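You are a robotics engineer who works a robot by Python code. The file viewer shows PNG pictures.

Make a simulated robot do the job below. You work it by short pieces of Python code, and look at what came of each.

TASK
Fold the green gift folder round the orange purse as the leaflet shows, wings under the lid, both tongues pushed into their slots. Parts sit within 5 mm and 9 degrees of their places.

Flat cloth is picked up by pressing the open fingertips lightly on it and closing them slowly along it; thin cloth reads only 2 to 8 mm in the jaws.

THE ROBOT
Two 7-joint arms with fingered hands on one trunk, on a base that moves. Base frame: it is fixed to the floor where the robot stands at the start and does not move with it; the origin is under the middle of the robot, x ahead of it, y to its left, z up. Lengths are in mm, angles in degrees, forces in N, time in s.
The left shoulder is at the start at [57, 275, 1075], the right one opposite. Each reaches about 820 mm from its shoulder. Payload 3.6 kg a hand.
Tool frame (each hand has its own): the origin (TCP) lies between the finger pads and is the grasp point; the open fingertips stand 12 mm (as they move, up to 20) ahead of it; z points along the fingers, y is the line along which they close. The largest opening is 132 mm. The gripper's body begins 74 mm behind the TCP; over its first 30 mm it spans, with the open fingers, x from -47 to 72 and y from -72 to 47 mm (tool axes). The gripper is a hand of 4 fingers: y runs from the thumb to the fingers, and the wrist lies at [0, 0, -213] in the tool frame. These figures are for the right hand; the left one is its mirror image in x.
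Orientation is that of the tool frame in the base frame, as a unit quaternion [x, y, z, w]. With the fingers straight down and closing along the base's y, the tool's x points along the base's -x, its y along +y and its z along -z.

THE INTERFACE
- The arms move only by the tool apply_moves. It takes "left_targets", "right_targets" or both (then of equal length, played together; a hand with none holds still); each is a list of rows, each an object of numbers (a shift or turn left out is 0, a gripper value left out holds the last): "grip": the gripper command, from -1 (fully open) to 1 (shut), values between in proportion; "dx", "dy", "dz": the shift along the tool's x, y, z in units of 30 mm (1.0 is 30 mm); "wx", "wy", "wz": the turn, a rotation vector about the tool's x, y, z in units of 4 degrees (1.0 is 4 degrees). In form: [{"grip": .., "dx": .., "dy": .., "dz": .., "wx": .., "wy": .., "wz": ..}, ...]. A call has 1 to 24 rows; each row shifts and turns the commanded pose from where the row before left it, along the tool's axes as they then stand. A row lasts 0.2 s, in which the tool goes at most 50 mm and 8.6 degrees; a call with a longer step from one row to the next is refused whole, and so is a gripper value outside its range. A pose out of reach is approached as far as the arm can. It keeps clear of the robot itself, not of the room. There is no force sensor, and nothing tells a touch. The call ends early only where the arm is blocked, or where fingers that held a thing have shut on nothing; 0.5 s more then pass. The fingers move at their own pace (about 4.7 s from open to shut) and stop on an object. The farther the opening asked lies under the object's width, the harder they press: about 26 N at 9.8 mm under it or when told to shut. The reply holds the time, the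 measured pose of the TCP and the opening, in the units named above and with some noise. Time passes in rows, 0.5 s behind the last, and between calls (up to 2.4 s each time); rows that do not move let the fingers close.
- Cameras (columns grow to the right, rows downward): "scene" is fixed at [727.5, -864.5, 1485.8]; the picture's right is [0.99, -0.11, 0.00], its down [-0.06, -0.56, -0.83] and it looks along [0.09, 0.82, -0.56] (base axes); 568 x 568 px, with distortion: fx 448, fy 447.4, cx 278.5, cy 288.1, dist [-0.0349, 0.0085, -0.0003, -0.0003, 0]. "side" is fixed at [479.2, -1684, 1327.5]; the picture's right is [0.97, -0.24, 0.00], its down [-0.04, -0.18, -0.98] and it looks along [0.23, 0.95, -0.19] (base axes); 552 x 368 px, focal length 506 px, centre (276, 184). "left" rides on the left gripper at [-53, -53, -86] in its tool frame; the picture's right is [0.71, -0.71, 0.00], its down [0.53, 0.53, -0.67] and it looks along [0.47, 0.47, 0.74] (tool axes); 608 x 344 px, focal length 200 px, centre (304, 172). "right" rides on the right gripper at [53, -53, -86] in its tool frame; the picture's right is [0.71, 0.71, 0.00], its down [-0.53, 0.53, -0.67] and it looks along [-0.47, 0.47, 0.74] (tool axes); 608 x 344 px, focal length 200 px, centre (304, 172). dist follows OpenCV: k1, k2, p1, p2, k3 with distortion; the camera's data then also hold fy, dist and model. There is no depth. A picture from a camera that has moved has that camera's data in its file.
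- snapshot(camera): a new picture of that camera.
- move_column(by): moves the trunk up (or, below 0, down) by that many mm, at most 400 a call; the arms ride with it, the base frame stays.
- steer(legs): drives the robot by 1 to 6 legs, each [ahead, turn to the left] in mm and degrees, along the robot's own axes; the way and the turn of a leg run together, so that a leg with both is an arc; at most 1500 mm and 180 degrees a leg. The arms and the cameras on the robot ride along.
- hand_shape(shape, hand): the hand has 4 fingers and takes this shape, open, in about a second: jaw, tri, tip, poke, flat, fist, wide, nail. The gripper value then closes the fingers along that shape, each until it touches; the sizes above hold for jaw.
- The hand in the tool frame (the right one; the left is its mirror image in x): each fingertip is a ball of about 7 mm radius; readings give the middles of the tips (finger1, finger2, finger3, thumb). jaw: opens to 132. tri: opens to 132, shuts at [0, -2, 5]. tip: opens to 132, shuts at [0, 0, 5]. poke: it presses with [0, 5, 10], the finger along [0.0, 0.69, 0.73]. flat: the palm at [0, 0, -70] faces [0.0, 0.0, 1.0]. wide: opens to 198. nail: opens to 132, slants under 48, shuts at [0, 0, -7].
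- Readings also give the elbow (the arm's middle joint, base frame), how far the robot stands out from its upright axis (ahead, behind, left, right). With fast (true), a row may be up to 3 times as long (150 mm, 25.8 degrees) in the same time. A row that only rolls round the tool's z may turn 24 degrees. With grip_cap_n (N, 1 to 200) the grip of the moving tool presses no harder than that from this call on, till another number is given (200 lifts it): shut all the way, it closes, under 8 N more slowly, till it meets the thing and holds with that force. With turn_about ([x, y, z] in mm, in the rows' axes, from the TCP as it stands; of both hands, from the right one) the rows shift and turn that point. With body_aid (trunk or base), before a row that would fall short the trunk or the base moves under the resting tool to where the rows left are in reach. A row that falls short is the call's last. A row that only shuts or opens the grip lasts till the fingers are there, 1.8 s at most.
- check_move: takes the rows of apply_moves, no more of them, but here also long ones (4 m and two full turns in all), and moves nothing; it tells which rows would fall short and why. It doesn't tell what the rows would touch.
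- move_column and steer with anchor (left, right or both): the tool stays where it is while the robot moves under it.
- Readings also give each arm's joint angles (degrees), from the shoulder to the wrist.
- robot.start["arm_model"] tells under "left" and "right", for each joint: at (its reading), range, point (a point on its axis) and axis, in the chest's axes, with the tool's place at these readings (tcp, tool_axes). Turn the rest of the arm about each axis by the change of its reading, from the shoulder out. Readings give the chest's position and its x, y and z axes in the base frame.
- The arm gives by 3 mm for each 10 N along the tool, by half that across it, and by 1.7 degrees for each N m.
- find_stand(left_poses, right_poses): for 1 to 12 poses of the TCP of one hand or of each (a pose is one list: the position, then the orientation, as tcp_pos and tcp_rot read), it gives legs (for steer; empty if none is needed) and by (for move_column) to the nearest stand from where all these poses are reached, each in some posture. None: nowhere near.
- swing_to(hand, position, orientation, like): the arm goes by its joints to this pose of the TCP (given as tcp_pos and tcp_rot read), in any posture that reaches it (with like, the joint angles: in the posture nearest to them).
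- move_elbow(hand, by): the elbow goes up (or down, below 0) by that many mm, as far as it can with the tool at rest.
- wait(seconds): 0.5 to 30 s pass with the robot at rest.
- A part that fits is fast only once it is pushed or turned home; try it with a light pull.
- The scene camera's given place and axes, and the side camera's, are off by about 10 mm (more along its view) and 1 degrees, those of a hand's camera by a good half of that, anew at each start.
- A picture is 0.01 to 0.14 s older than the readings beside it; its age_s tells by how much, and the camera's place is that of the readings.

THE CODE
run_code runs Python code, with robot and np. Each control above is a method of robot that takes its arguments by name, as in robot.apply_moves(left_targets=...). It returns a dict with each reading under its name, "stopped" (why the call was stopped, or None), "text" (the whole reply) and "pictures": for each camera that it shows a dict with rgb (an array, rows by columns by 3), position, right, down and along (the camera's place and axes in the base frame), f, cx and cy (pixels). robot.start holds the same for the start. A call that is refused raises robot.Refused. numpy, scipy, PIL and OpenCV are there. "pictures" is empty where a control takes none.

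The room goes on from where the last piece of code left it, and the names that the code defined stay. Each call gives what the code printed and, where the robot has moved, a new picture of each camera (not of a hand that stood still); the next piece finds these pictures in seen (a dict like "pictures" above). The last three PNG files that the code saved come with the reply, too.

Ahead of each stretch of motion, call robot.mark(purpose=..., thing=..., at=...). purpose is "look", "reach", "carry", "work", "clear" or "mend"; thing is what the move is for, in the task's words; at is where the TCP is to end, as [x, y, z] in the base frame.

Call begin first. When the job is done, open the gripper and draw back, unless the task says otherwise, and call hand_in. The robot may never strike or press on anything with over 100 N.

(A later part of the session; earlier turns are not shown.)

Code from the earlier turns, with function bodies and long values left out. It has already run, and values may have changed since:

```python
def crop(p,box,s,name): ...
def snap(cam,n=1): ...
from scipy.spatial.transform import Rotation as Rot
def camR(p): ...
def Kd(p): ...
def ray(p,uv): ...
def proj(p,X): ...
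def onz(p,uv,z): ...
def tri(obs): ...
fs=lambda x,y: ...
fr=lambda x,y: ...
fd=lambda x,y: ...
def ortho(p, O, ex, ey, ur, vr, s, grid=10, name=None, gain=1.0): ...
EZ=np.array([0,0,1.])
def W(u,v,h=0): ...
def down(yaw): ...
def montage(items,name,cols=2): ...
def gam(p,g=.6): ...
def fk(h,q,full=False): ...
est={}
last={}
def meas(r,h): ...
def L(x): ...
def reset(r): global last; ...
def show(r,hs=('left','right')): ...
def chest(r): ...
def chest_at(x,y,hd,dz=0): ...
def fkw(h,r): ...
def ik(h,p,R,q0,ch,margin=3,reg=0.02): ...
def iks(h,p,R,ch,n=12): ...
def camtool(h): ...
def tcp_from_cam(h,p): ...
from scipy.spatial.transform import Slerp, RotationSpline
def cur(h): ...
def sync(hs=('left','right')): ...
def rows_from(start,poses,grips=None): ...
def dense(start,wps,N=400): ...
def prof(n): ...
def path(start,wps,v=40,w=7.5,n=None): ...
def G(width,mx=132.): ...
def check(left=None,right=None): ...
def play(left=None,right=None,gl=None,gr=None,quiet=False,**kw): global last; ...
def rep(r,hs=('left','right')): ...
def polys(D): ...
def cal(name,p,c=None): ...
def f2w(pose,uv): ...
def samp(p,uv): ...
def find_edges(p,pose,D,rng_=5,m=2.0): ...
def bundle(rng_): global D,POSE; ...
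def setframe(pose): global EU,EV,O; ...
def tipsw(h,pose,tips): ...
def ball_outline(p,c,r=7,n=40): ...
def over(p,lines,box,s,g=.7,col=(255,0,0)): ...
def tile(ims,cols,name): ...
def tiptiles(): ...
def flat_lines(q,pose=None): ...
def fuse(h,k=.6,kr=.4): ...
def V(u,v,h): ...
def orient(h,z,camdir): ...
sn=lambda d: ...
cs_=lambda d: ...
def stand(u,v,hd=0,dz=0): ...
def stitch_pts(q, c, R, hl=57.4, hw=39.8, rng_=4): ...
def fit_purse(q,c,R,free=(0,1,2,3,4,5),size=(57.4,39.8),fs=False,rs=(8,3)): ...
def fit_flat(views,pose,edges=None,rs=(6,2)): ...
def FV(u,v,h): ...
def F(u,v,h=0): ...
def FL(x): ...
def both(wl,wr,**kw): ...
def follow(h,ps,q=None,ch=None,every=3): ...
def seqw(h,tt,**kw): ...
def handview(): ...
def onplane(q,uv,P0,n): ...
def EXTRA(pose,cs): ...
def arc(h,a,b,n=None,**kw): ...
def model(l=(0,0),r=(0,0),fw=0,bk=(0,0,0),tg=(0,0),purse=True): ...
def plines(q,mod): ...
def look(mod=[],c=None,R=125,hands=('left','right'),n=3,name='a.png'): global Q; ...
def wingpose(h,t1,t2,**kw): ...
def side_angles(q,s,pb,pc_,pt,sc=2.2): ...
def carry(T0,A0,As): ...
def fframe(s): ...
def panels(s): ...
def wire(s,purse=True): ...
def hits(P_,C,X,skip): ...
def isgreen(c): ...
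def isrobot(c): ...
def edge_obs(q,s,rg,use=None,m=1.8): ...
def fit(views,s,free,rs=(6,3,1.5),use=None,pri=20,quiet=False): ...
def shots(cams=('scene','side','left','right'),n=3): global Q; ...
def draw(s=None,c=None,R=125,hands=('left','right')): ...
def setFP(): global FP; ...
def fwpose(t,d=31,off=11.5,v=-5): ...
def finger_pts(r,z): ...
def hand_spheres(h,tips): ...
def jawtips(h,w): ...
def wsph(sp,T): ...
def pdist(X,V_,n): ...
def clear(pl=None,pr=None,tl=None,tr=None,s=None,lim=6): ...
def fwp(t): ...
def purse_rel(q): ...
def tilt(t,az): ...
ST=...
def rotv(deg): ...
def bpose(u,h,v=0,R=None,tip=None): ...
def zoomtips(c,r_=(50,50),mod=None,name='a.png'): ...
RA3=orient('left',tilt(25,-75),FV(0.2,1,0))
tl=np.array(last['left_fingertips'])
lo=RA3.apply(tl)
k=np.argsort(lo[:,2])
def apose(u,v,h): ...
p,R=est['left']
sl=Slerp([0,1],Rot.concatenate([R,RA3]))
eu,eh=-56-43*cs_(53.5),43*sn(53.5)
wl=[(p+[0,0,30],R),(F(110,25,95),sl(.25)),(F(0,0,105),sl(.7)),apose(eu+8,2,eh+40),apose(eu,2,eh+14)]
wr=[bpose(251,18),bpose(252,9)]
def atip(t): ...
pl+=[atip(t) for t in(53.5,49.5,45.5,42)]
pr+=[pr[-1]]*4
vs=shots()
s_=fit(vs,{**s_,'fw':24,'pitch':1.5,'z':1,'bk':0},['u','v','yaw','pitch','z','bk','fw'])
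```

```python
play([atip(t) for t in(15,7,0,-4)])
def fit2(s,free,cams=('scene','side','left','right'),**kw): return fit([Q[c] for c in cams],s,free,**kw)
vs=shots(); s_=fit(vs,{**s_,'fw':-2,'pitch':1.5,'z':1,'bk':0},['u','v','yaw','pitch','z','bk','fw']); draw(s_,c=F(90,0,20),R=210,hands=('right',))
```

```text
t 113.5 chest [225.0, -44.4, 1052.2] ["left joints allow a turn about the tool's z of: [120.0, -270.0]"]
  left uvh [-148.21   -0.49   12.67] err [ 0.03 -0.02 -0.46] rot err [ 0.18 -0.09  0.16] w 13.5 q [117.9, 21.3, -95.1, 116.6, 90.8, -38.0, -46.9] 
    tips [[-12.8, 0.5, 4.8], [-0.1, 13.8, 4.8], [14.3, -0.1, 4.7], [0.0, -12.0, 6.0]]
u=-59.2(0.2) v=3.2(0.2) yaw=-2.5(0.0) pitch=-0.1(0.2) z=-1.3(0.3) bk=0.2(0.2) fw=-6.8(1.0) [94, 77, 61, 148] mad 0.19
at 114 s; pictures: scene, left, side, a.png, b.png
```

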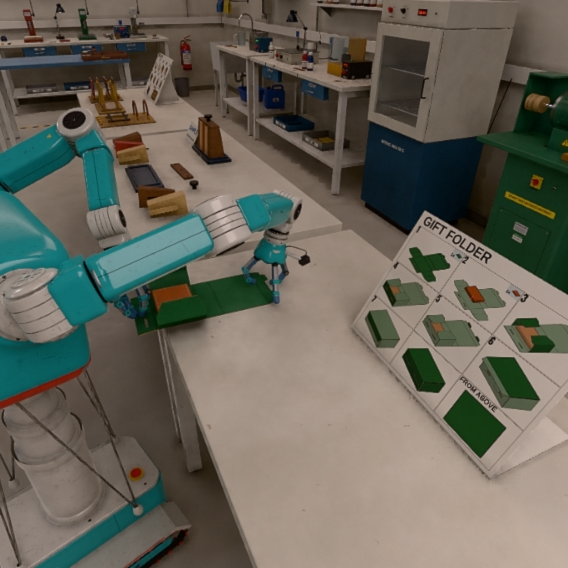

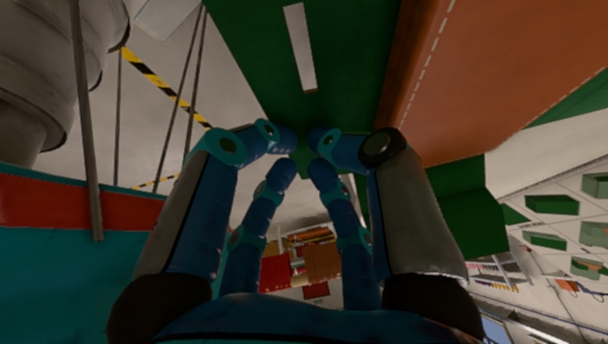

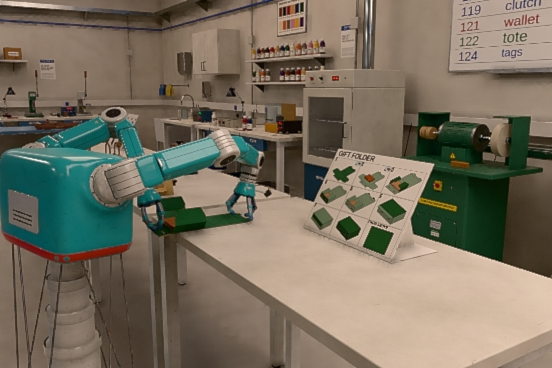

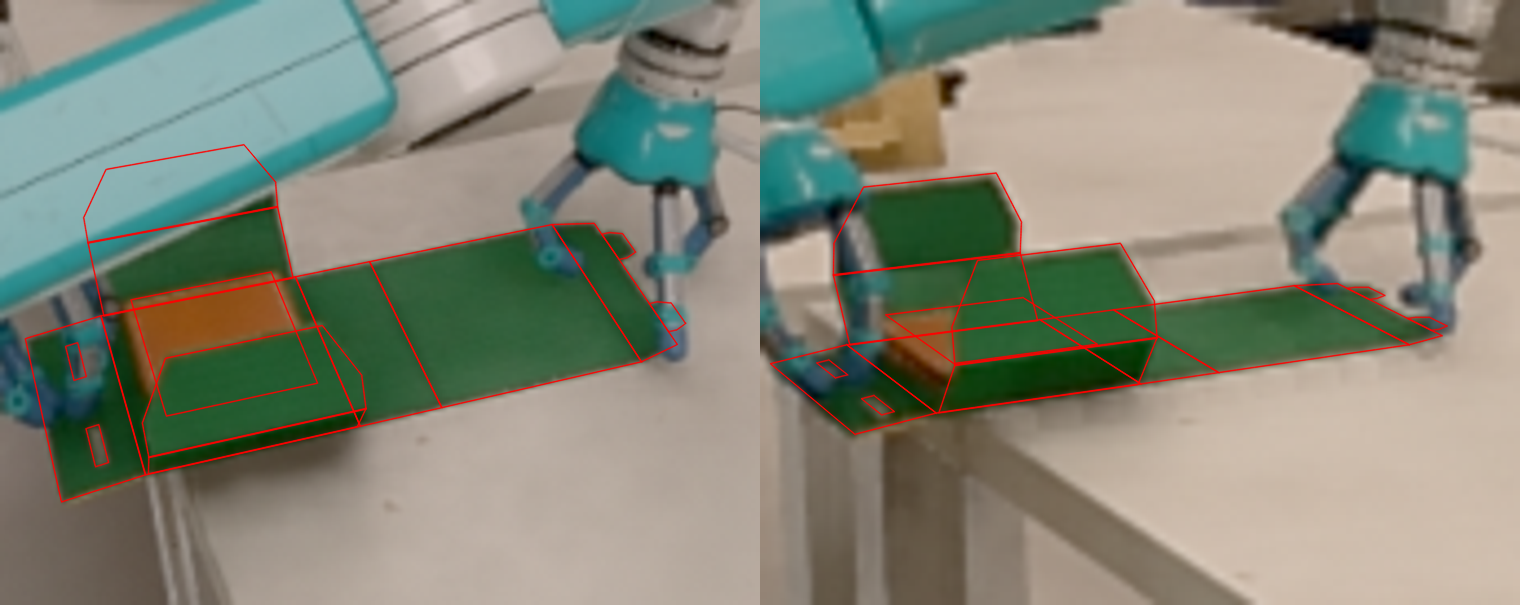

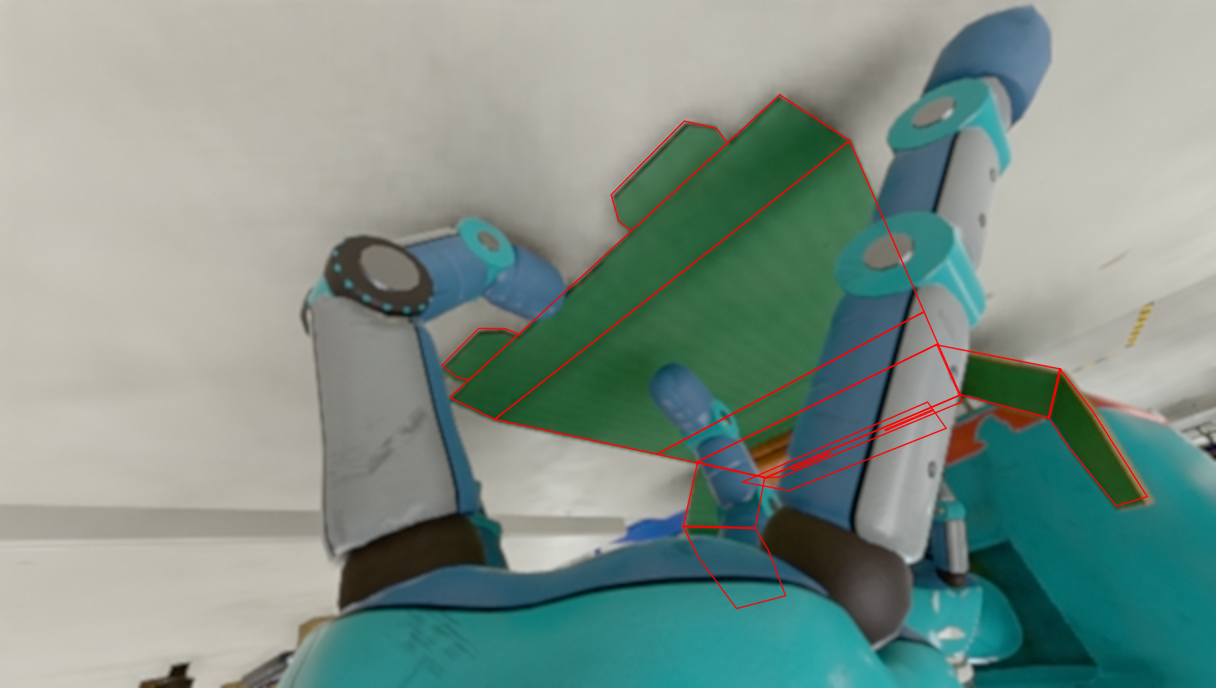

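```python
play([apose(-93,2,-1),apose(-92,2,-4.5)])
vs=shots(); s_=fit(vs,{**s_,'fw':-16,'pitch':1.5,'z':1,'bk':0},['u','v','yaw','pitch','z','bk','fw']); draw(s_,c=F(90,0,20),R=210,hands=('right',))
```

```text
t 114.4 chest [224.9, -44.5, 1052.2] ["left joints allow a turn about the tool's z of: [120.0, -220.0]"]
  left uvh [-146.01   -1.7     6.19] err [-0.66 -1.11  0.56] rot err [ 0.05 -0.19  0.25] w 13.6 q [117.1, 20.8, -95.8, 116.0, 89.8, -37.6, -46.9] 
    tips [[-14.7, 0.2, 5.3], [-0.1, 13.8, 4.8], [14.3, -0.1, 4.7], [-0.2, -12.0, 5.2]]
u=-59.3(0.3) v=2.9(0.3) yaw=-2.4(0.0) pitch=4.2(0.2) z=1.6(0.3) bk=-1.0(0.2) fw=-16.1(0.7) [89, 76, 52, 123] mad 0.27
at 114 s; pictures: scene, left, side, a.png, b.png
```

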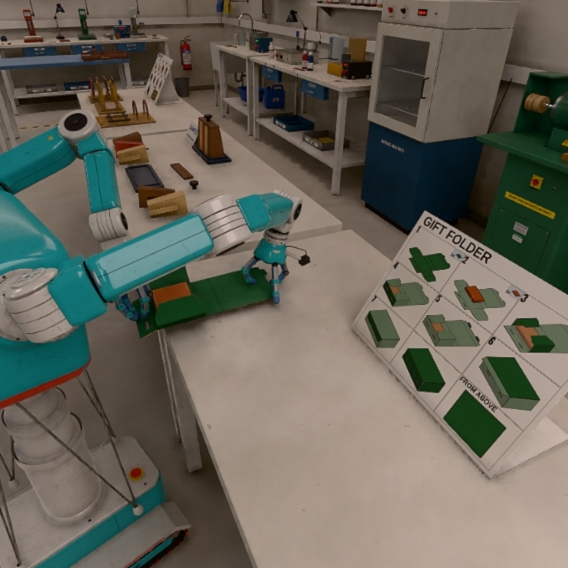

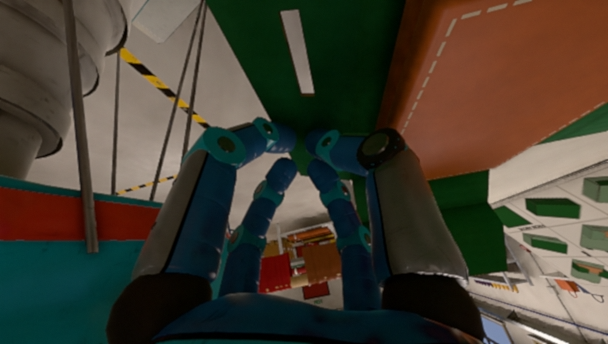

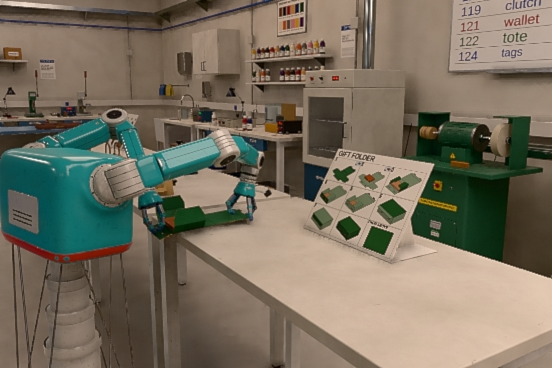

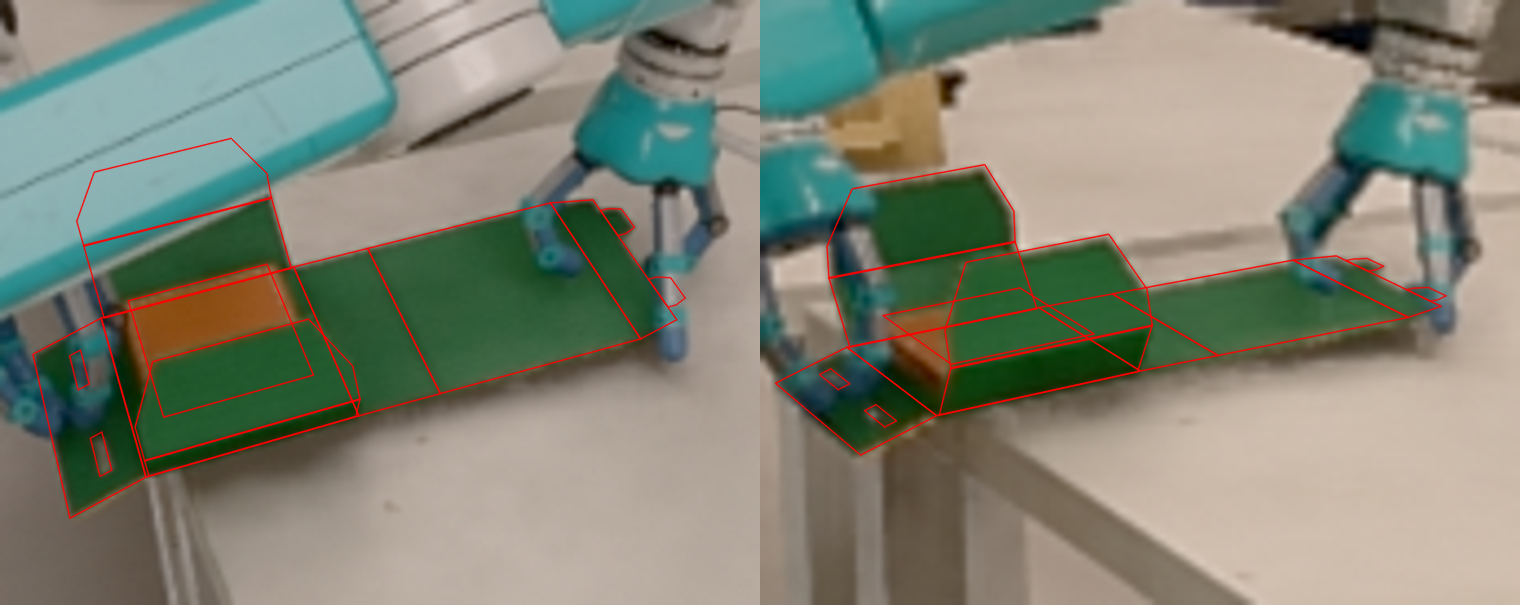

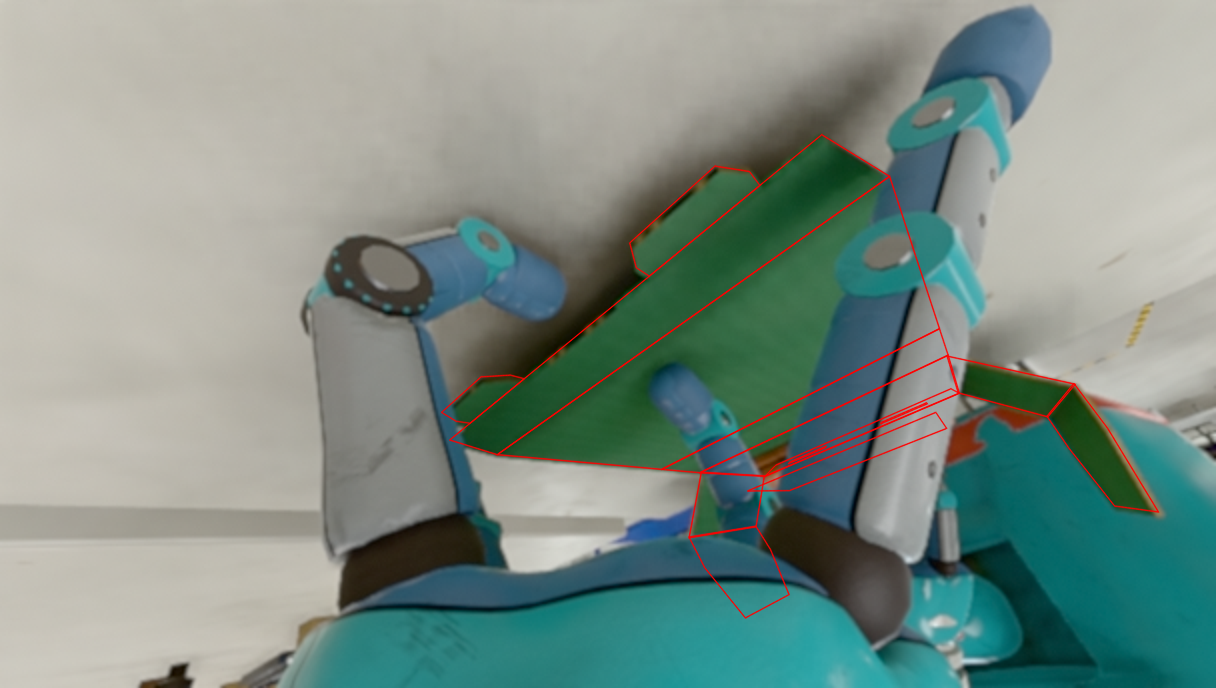

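```python
play(None,[bpose(u,h) for u,h in((248,8.3),(242,8),(236,8),(233,8.2))])
robot.mark(purpose='reach',thing='lid',at=F(150,45,15).tolist())
play(path(est['left'],[apose(-93,2,15),apose(-80,2,48),apose(-60,2,80)],v=14))
vs=shots(); s_=fit(vs,{**s_,'fw':30,'pitch':0,'z':0,'bk':4,'lid':1},['u','v','yaw','bk','lid']); draw(s_,c=F(90,0,20),R=210)
```

```text
t 115.5 chest [224.8, -44.5, 1052.2] ["right joints allow a turn about the tool's z of: [310.0, -40.0]"]
  right uvh [145.95  -4.21   8.16] err [ 0.44  1.71 -0.95] rot err [ 0.08 -0.08  0.28] w 39.4 q [106.0, 40.5, -112.6, 62.2, 135.4, -80.1, -131.4] 
    tips [[92.7, 0.0, -6.8], [-0.1, 26.2, -6.9], [-94.3, 0.0, -7.0], [-0.2, -27.0, -6.3]]
t 118.0 chest [225.0, -44.4, 1052.2] ["left joints allow a turn about the tool's z of: [110.0, -270.0]"]
  left uvh [-113.2    -1.07   89.42] err [ 0.17  0.86 -0.71] rot err [ 0.1  -0.1   0.26] w 14.0 q [119.2, 25.8, -85.8, 108.6, 107.6, -48.2, -63.0] 
    tips [[-14.7, 0.2, 5.3], [-0.1, 13.8, 4.8], [14.3, -0.1, 4.7], [0.5, -13.7, 5.5]]
u=-55.3(0.2) v=1.7(0.4) yaw=-3.5(0.1) bk=2.9(0.4) lid=2.5(0.5) [80, 63, 71, 57] mad 0.19
at 118 s; pictures: scene, right, left, side, a.png, b.png
```

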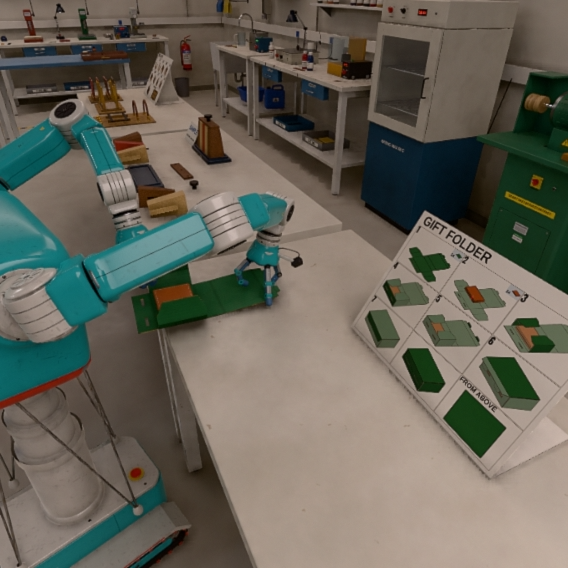

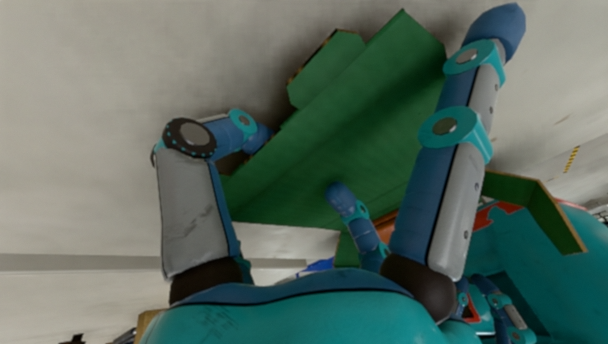

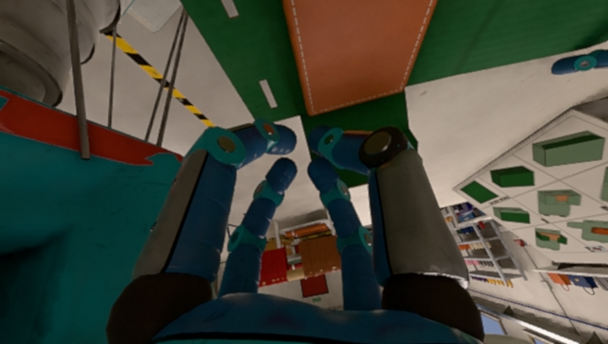

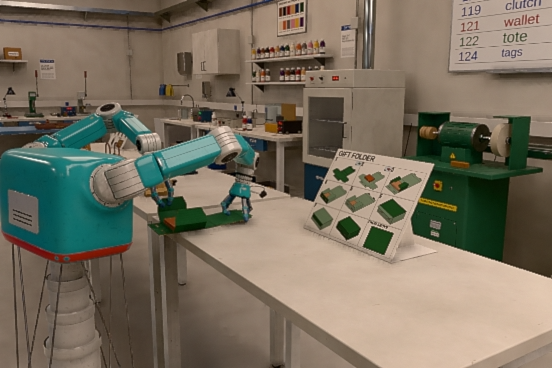

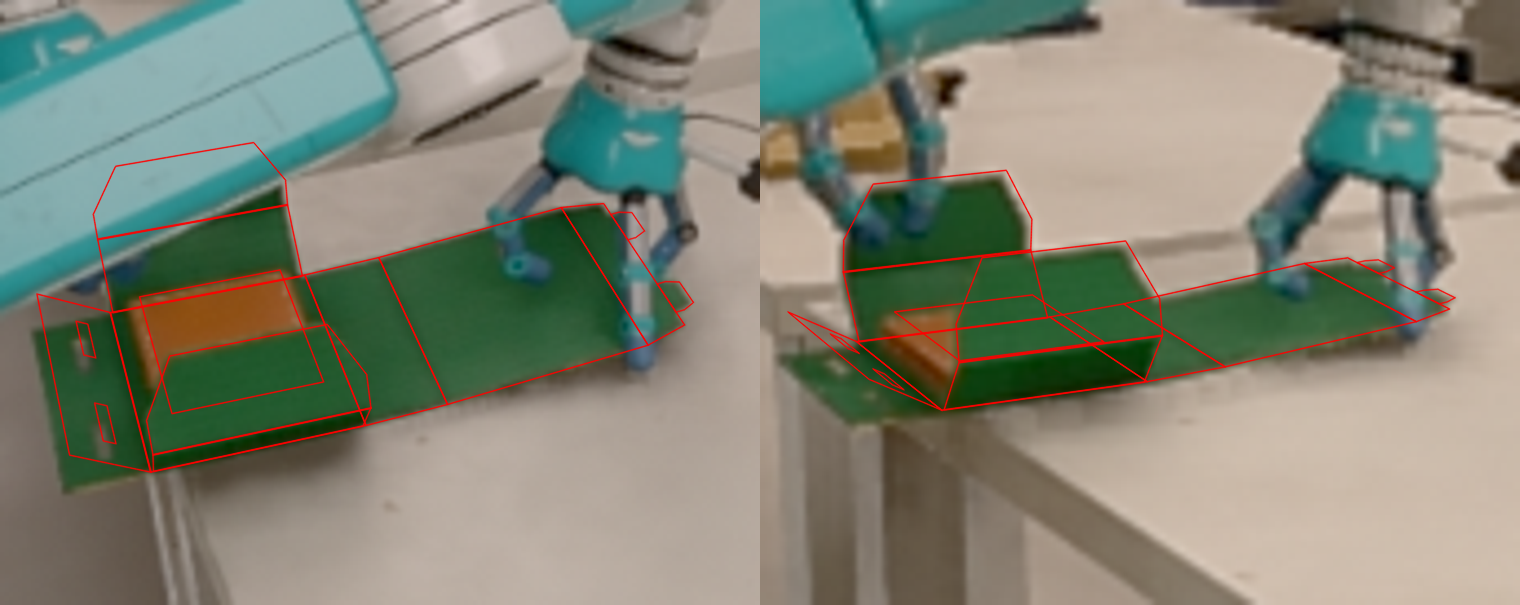

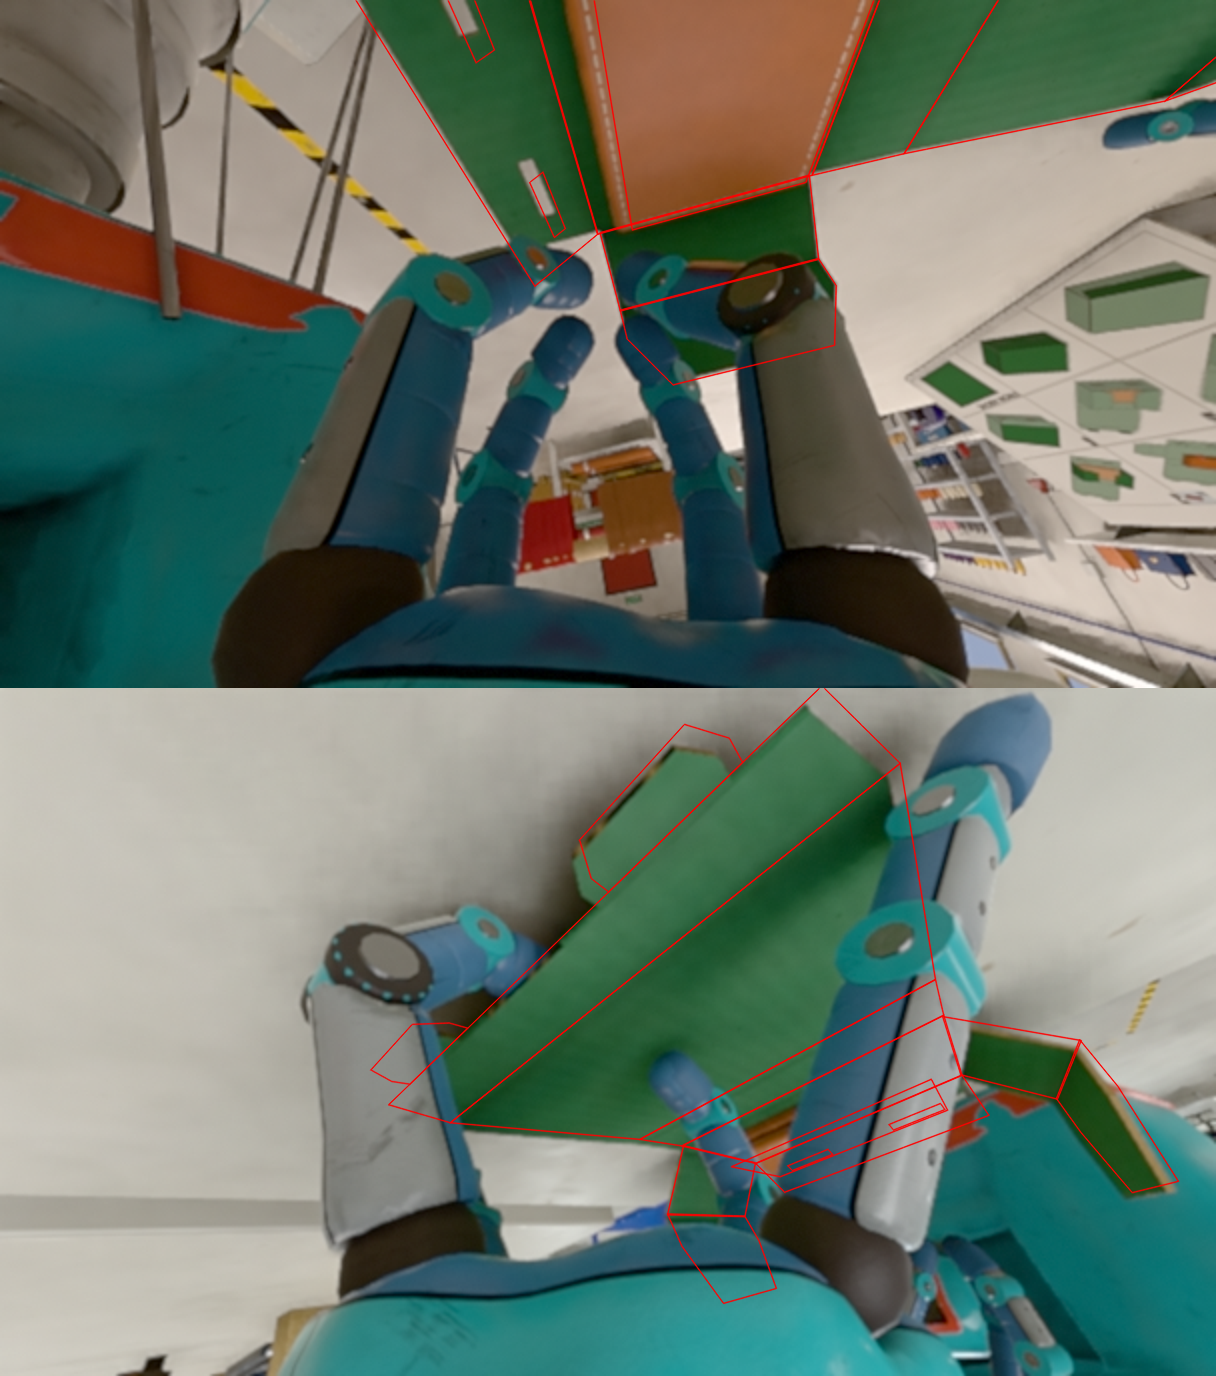

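```python
s_=fit(vs,{**s_,'u':-58,'v':3,'yaw':-2.5,'fw':0,'lip':3},['u','v','yaw','bk','lid','lip','fw'],rs=(8,4,2)); ST=s_; setFP(); purse_rel(Q['left'])
print(FL(tipsw('right',cur('right'),last['right_fingertips'])))
RA2=orient('left',tilt(43,-35),FV(sn(35),cs_(35),0)); sl=Slerp([0,1],Rot.concatenate([est['left'][1],RA2])); fuse('left',.3)
pl=path(est['left'],[(F(20,5,100),sl(.45)),(F(110,30,75),sl(.9)),(F(143,42,36),RA2)],v=35); pl+=path(pl[-1],[(F(144,42,15.3),RA2)],v=7)
clear(pl)
if check(pl):
    play(pl); vs=shots(); s_=fit(vs,{**ST,'bk':0,'lid':0,'lip':45},['u','v','yaw','lip'],rs=(8,4,2)); draw(s_,c=F(200,0,20),R=110)
```

```text
u=-56.2(0.2) v=4.0(0.4) yaw=-3.5(0.0) bk=3.2(0.3) lid=2.2(0.4) lip=-3.0(0.8) fw=-3.2(0.6) [100, 79, 82, 109] mad 0.23
purse on base [-1.4   1.24 19.3 ] 0.2 108 0.37
[[206.61 -88.51  14.45]
 [179.21   3.65  21.91]
 [202.14  98.44  14.94]
 [230.17   5.     6.68]]
0 r[17]-lid:4 r[83]-lip:-2 r[83]-table:1
1 r[17]-lid:4 r[83]-lip:-2 r[83]-table:1
2 r[17]-lid:4 r[83]-lip:-2 r[83]-table:1
3 r[17]-lid:4 r[83]-lip:-2 r[83]-table:1
4 r[17]-lid:4 r[83]-lip:-2 r[83]-table:1
5 r[17]-lid:4 r[83]-lip:-2 r[83]-table:1
6 r[17]-lid:4 r[83]-lip:-2 r[83]-table:1
7 r[17]-lid:4 r[83]-lip:-2 r[83]-table:1
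8 r[17]-lid:4 r[83]-lip:-2 r[83]-table:1 hands((55), (27)):11
9 r[17]-lid:4 r[83]-lip:-2 r[83]-table:1 hands((55), (27)):11
10 r[17]-lid:4 r[83]-lip:-2 r[83]-table:1 hands((55), (29)):11
11 l[20]-lid:-1 r[17]-lid:4 r[83]-lip:-2 r[83]-table:1
12 l[31]-bk:6 l[20]-lid:-8 l[20]-table:1 r[17]-lid:4 r[83]-lip:-2 r[83]-table:1
13 l[102]-l2:5 l[30]-bk:3 l[39]-lid:-8 l[20]-table:-2 r[17]-lid:4 r[83]-lip:-2 r[83]-table:1
every row is in reach
left fingertips at the last pose, as now bent (base frame): [[706.0, 133.0, 857.0], [699.0, 114.0, 857.0], [713.0, 109.0, 870.0], [719.0, 128.0, 870.0]]
t 121.4 chest [224.7, -44.5, 1052.6] ["left joints allow a turn about the tool's z of: [90.0, -300.0]"]
  left uvh [90.64 38.46 19.1 ] err [0.55 1.36 3.8 ] rot err [-0.27 -0.12  0.15] w 13.8 q [108.6, 20.3, -99.7, 87.5, 69.5, -30.6, -81.0] 
    tips [[-10.6, -0.1, 4.3], [0.5, 11.8, 3.6], [14.3, -0.1, 4.7], [0.5, -13.7, 5.5]]
u=-55.7(0.3) v=2.3(0.3) yaw=-2.9(0.1) lip=27.7(0.6) [93, 78, 59, 58] mad 0.31
at 121 s; pictures: scene, left, side, a.png, b.png
```

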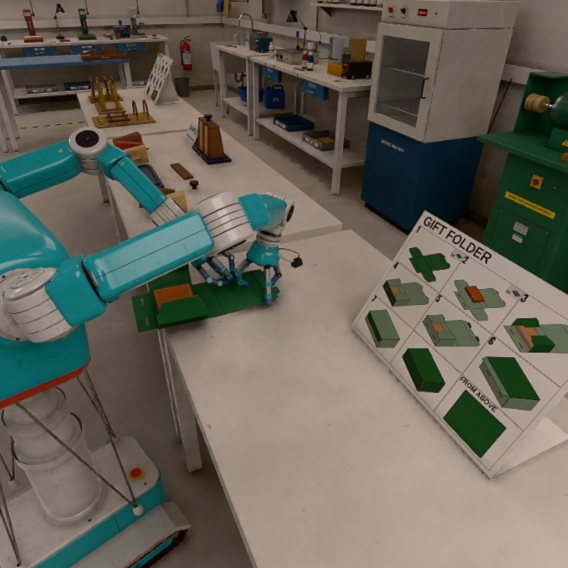

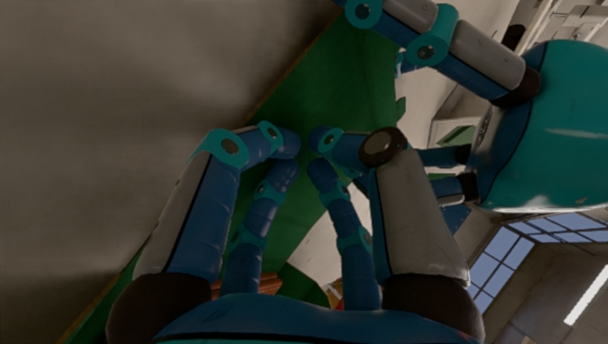

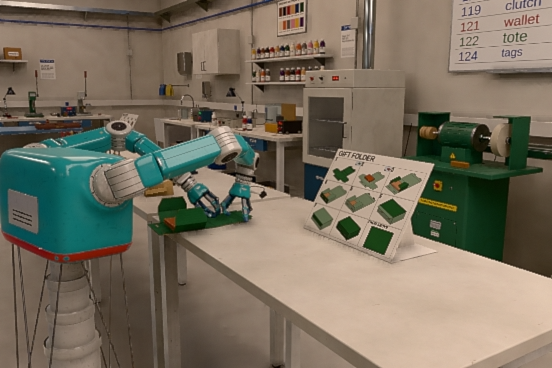

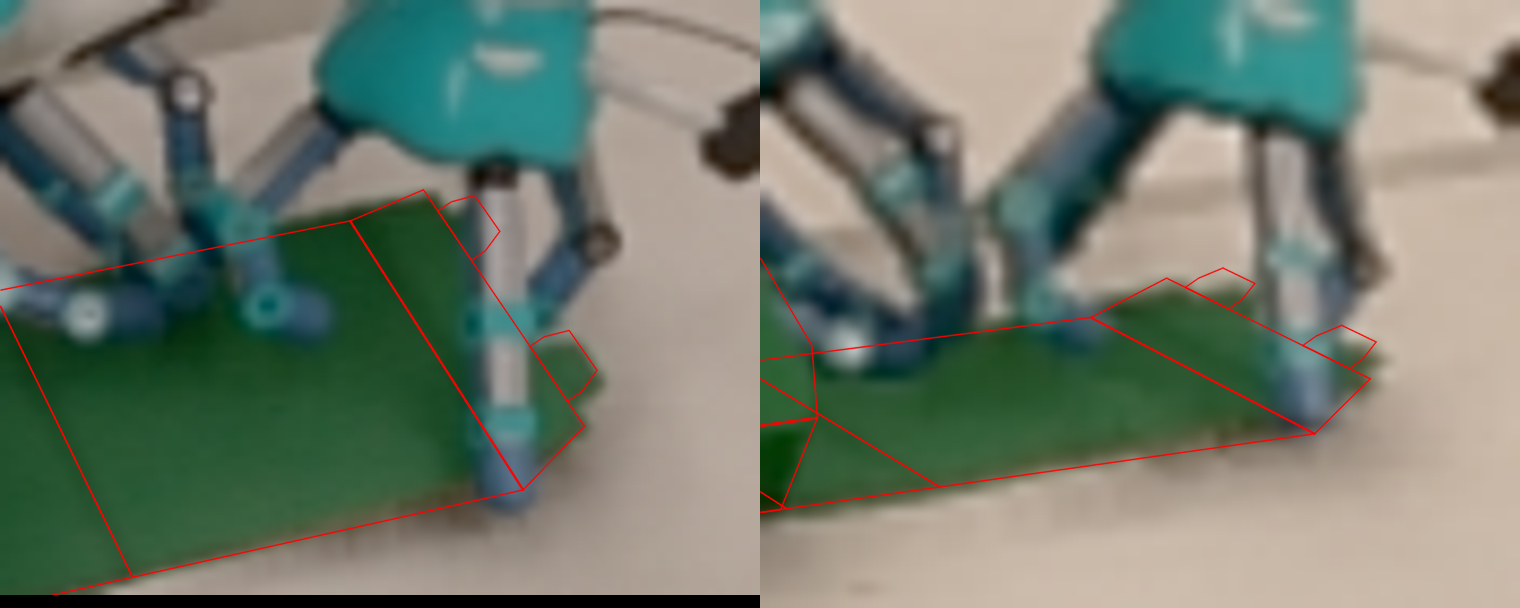

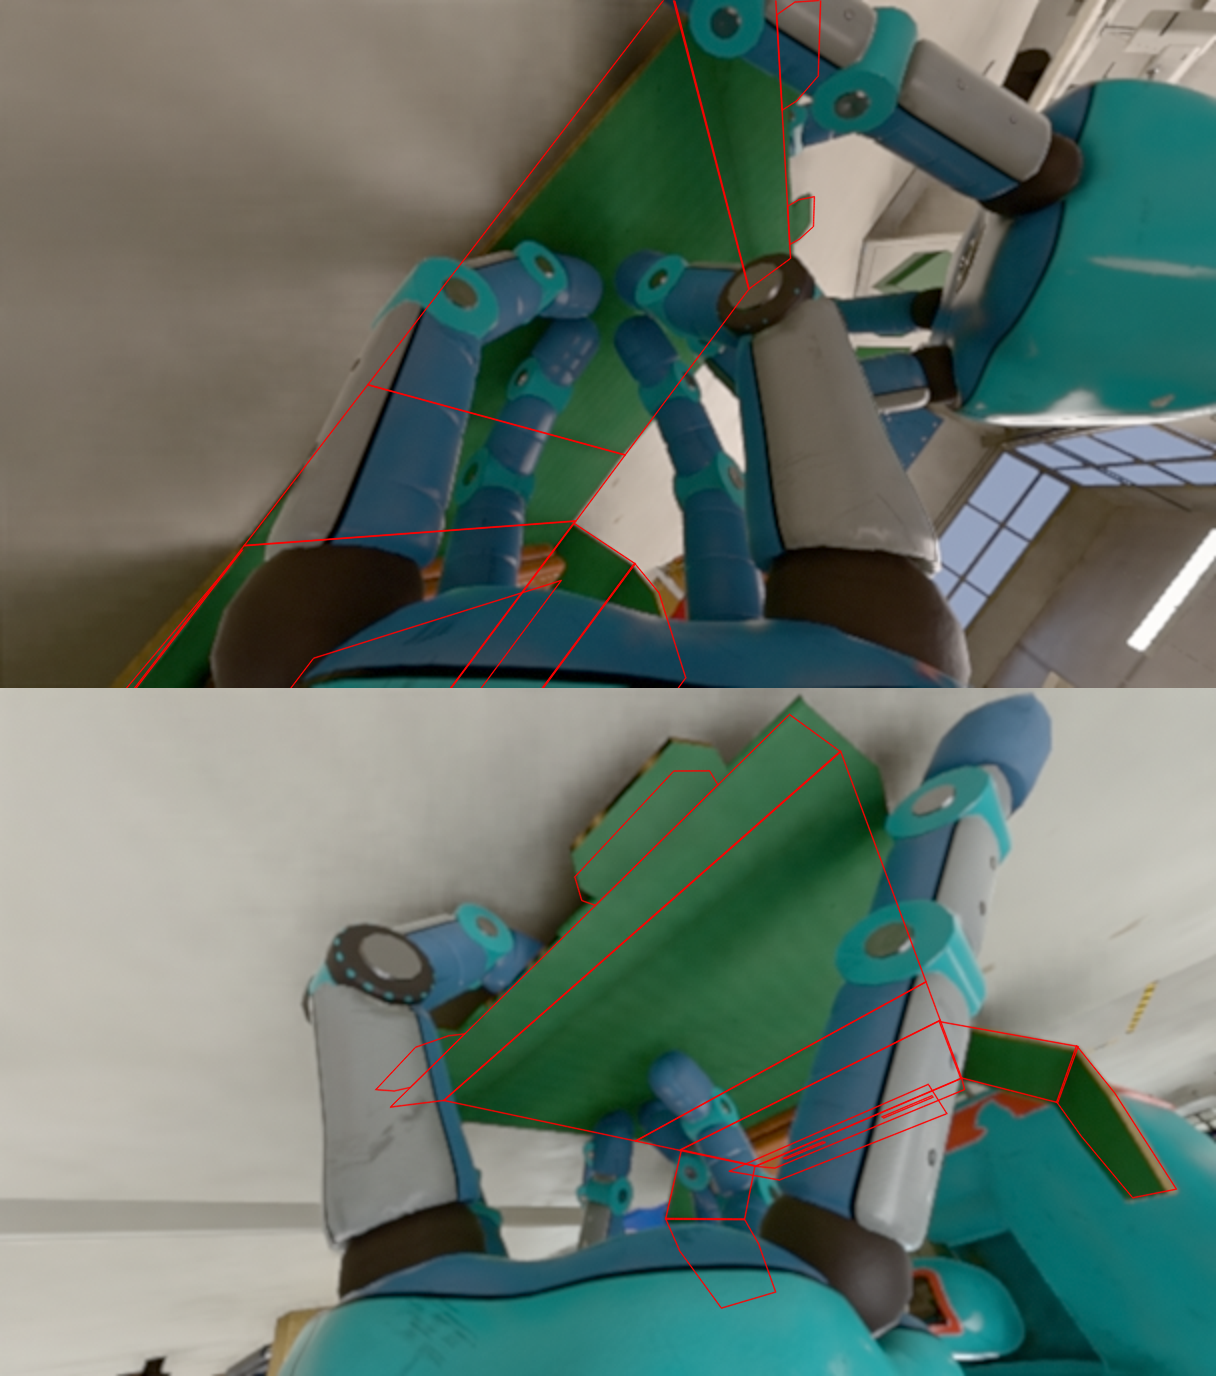

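```python
s_=fit(vs,{**ST,'bk':0,'lid':4.5,'lip':10},['u','v','yaw','lid','lip'],rs=(8,4,2)); draw(s_,c=F(200,0,20),R=110,hands=('right',)); rep(last,['right']); print(FL(tipsw('right',cur('right'),last['right_fingertips'])),FL(tipsw('left',cur('left'),last['left_fingertips'])))
```

```text
u=-55.7(0.2) v=2.0(0.4) yaw=-3.6(0.0) lid=4.5(0.1) lip=4.7(0.7) [93, 77, 61, 62] mad 0.22
t 121.4 chest [224.7, -44.5, 1052.6] ["left joints allow a turn about the tool's z of: [90.0, -300.0]"]
  right uvh [144.86  -5.64   6.11] err [-0.65  0.27 -3.  ] rot err [ 0.12 -0.    0.23] w 38.8 q [105.8, 40.5, -112.7, 62.1, 135.5, -80.0, -131.5] 
    tips [[92.7, 0.0, -6.8], [-0.1, 26.2, -6.9], [-94.3, 0.0, -7.0], [0.0, -27.8, -5.7]]
[[205.33 -89.96  12.45]
 [178.     2.2   19.96]
 [200.99  96.99  13.03]
 [229.56   3.35   3.92]] [[146.75  50.99  10.86]
 [136.73  38.15  11.02]
 [147.46  29.08  22.68]
 [158.89  44.72  21.95]]
at 121 s; pictures: a.png, b.png
```

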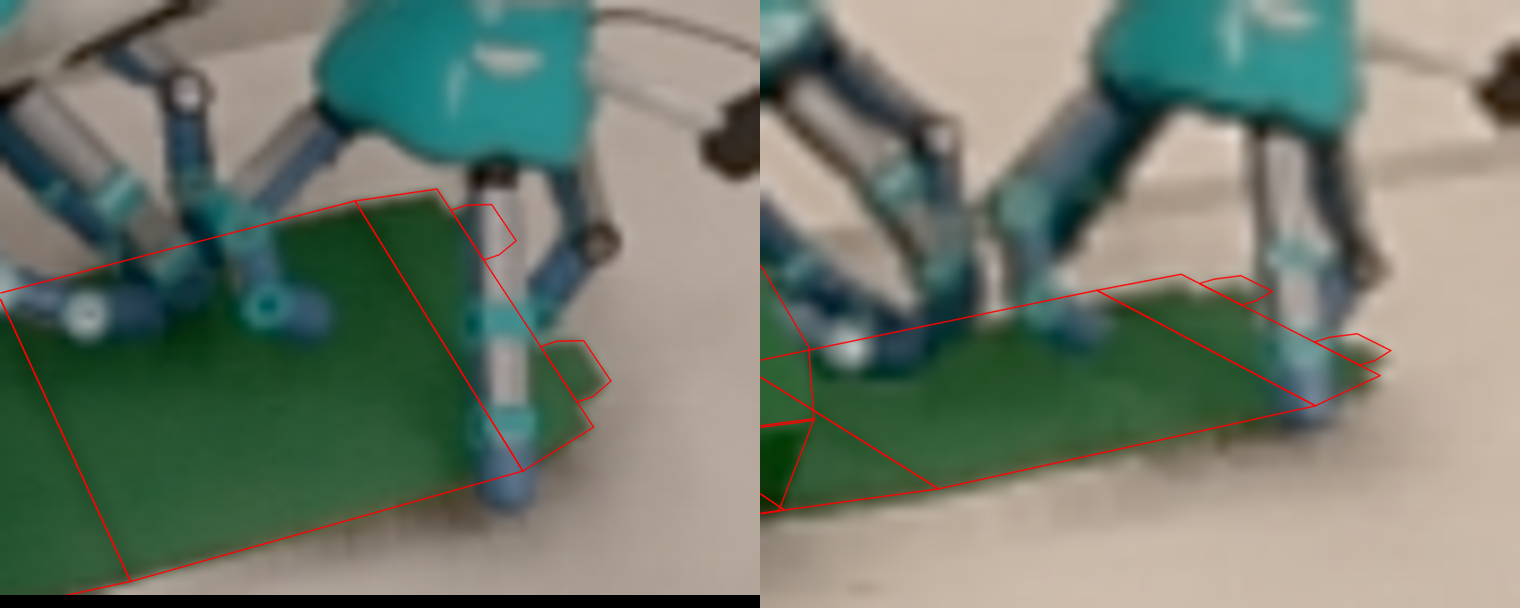

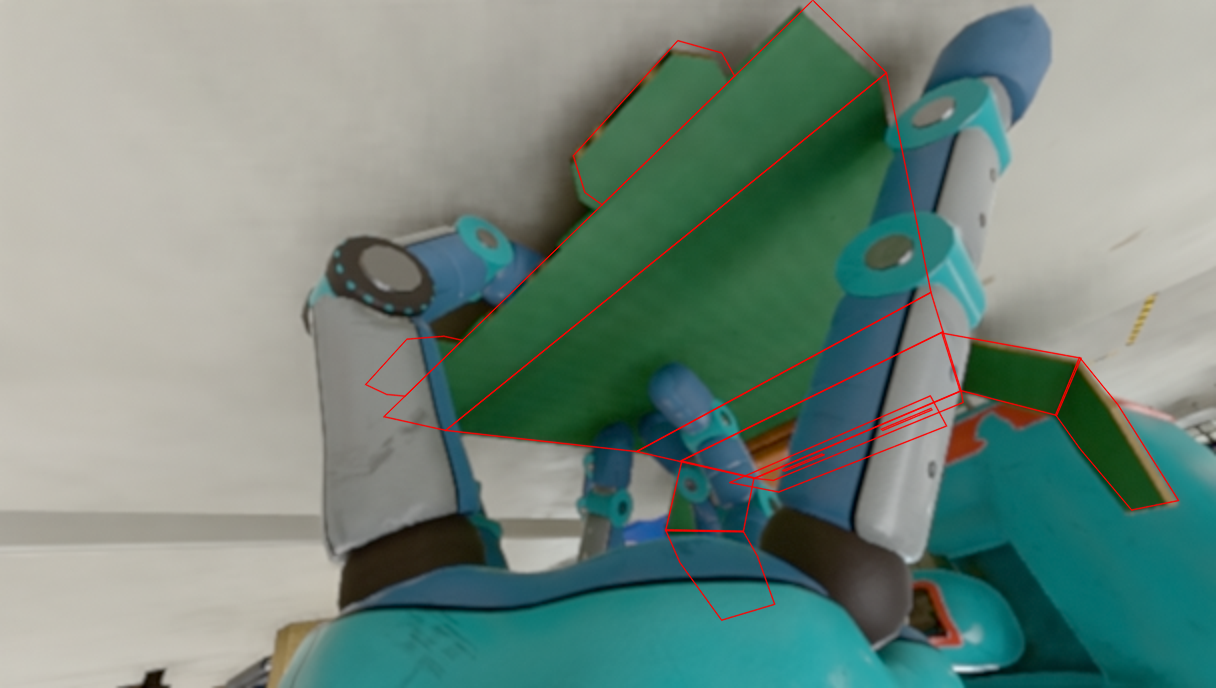

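```python
ST={**s_,'v':3}; setFP()
robot.mark(purpose='work',thing='lip with the tongues',at=F(205,2,0).tolist())
Rb=orient('right',-EZ,FV(1,-1,0))
pr=[bpose(u,h,3,rotv(t)*Rb) for u,h,t in((231.5,7.7,13.5),(232.5,7.5,9),(233,7.3,4.5),(232.5,7,1.5),(231.5,7,0))]
play(None,pr); print(FL(tipsw('right',cur('right'),last['right_fingertips']))); rep(last,['left'])
vs=shots(); s_=fit(vs,{**ST,'bk':0,'lid':1,'lip':35},['u','v','yaw','lid','lip'],rs=(8,4,2)); draw(s_,c=F(200,0,20),R=110)
```

```text
t 122.9 chest [225.7, -43.1, 1053.0] ["right joints allow a turn about the tool's z of: [300.0, -60.0]"]
  right uvh [146.51  -6.69   0.14] err [-2.09  0.3  -0.06] rot err [0.3  0.69 0.14] w 40.4 q [112.9, 44.7, -119.0, 80.3, 124.3, -62.0, -117.6] 
    tips [[92.7, 0.0, -6.8], [0.0, 25.9, -8.5], [-94.3, 0.0, -7.0], [0.0, -27.8, -5.7]]
[[202.79 -89.58   6.54]
 [176.69   3.05   8.98]
 [202.35  97.42   7.58]
 [230.35   3.2    5.51]]
t 122.9 chest [225.7, -43.1, 1053.0] ["right joints allow a turn about the tool's z of: [300.0, -60.0]"]
  left uvh [91.02 37.28 19.92] err [0.92 0.18 4.62] rot err [-0.34 -0.18  0.05] w 13.8 q [108.6, 20.3, -99.6, 87.4, 69.5, -30.5, -81.1] 
    tips [[-13.3, 0.7, 4.6], [-0.2, 13.6, 5.3], [14.3, -0.1, 4.7], [0.5, -13.7, 5.5]]
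u=-54.8(0.2) v=2.9(0.2) yaw=-3.7(0.0) lid=-0.3(0.1) lip=41.5(0.5) [96, 81, 66, 99] mad 0.24
at 124 s; pictures: scene, right, side, a.png, b.png
```

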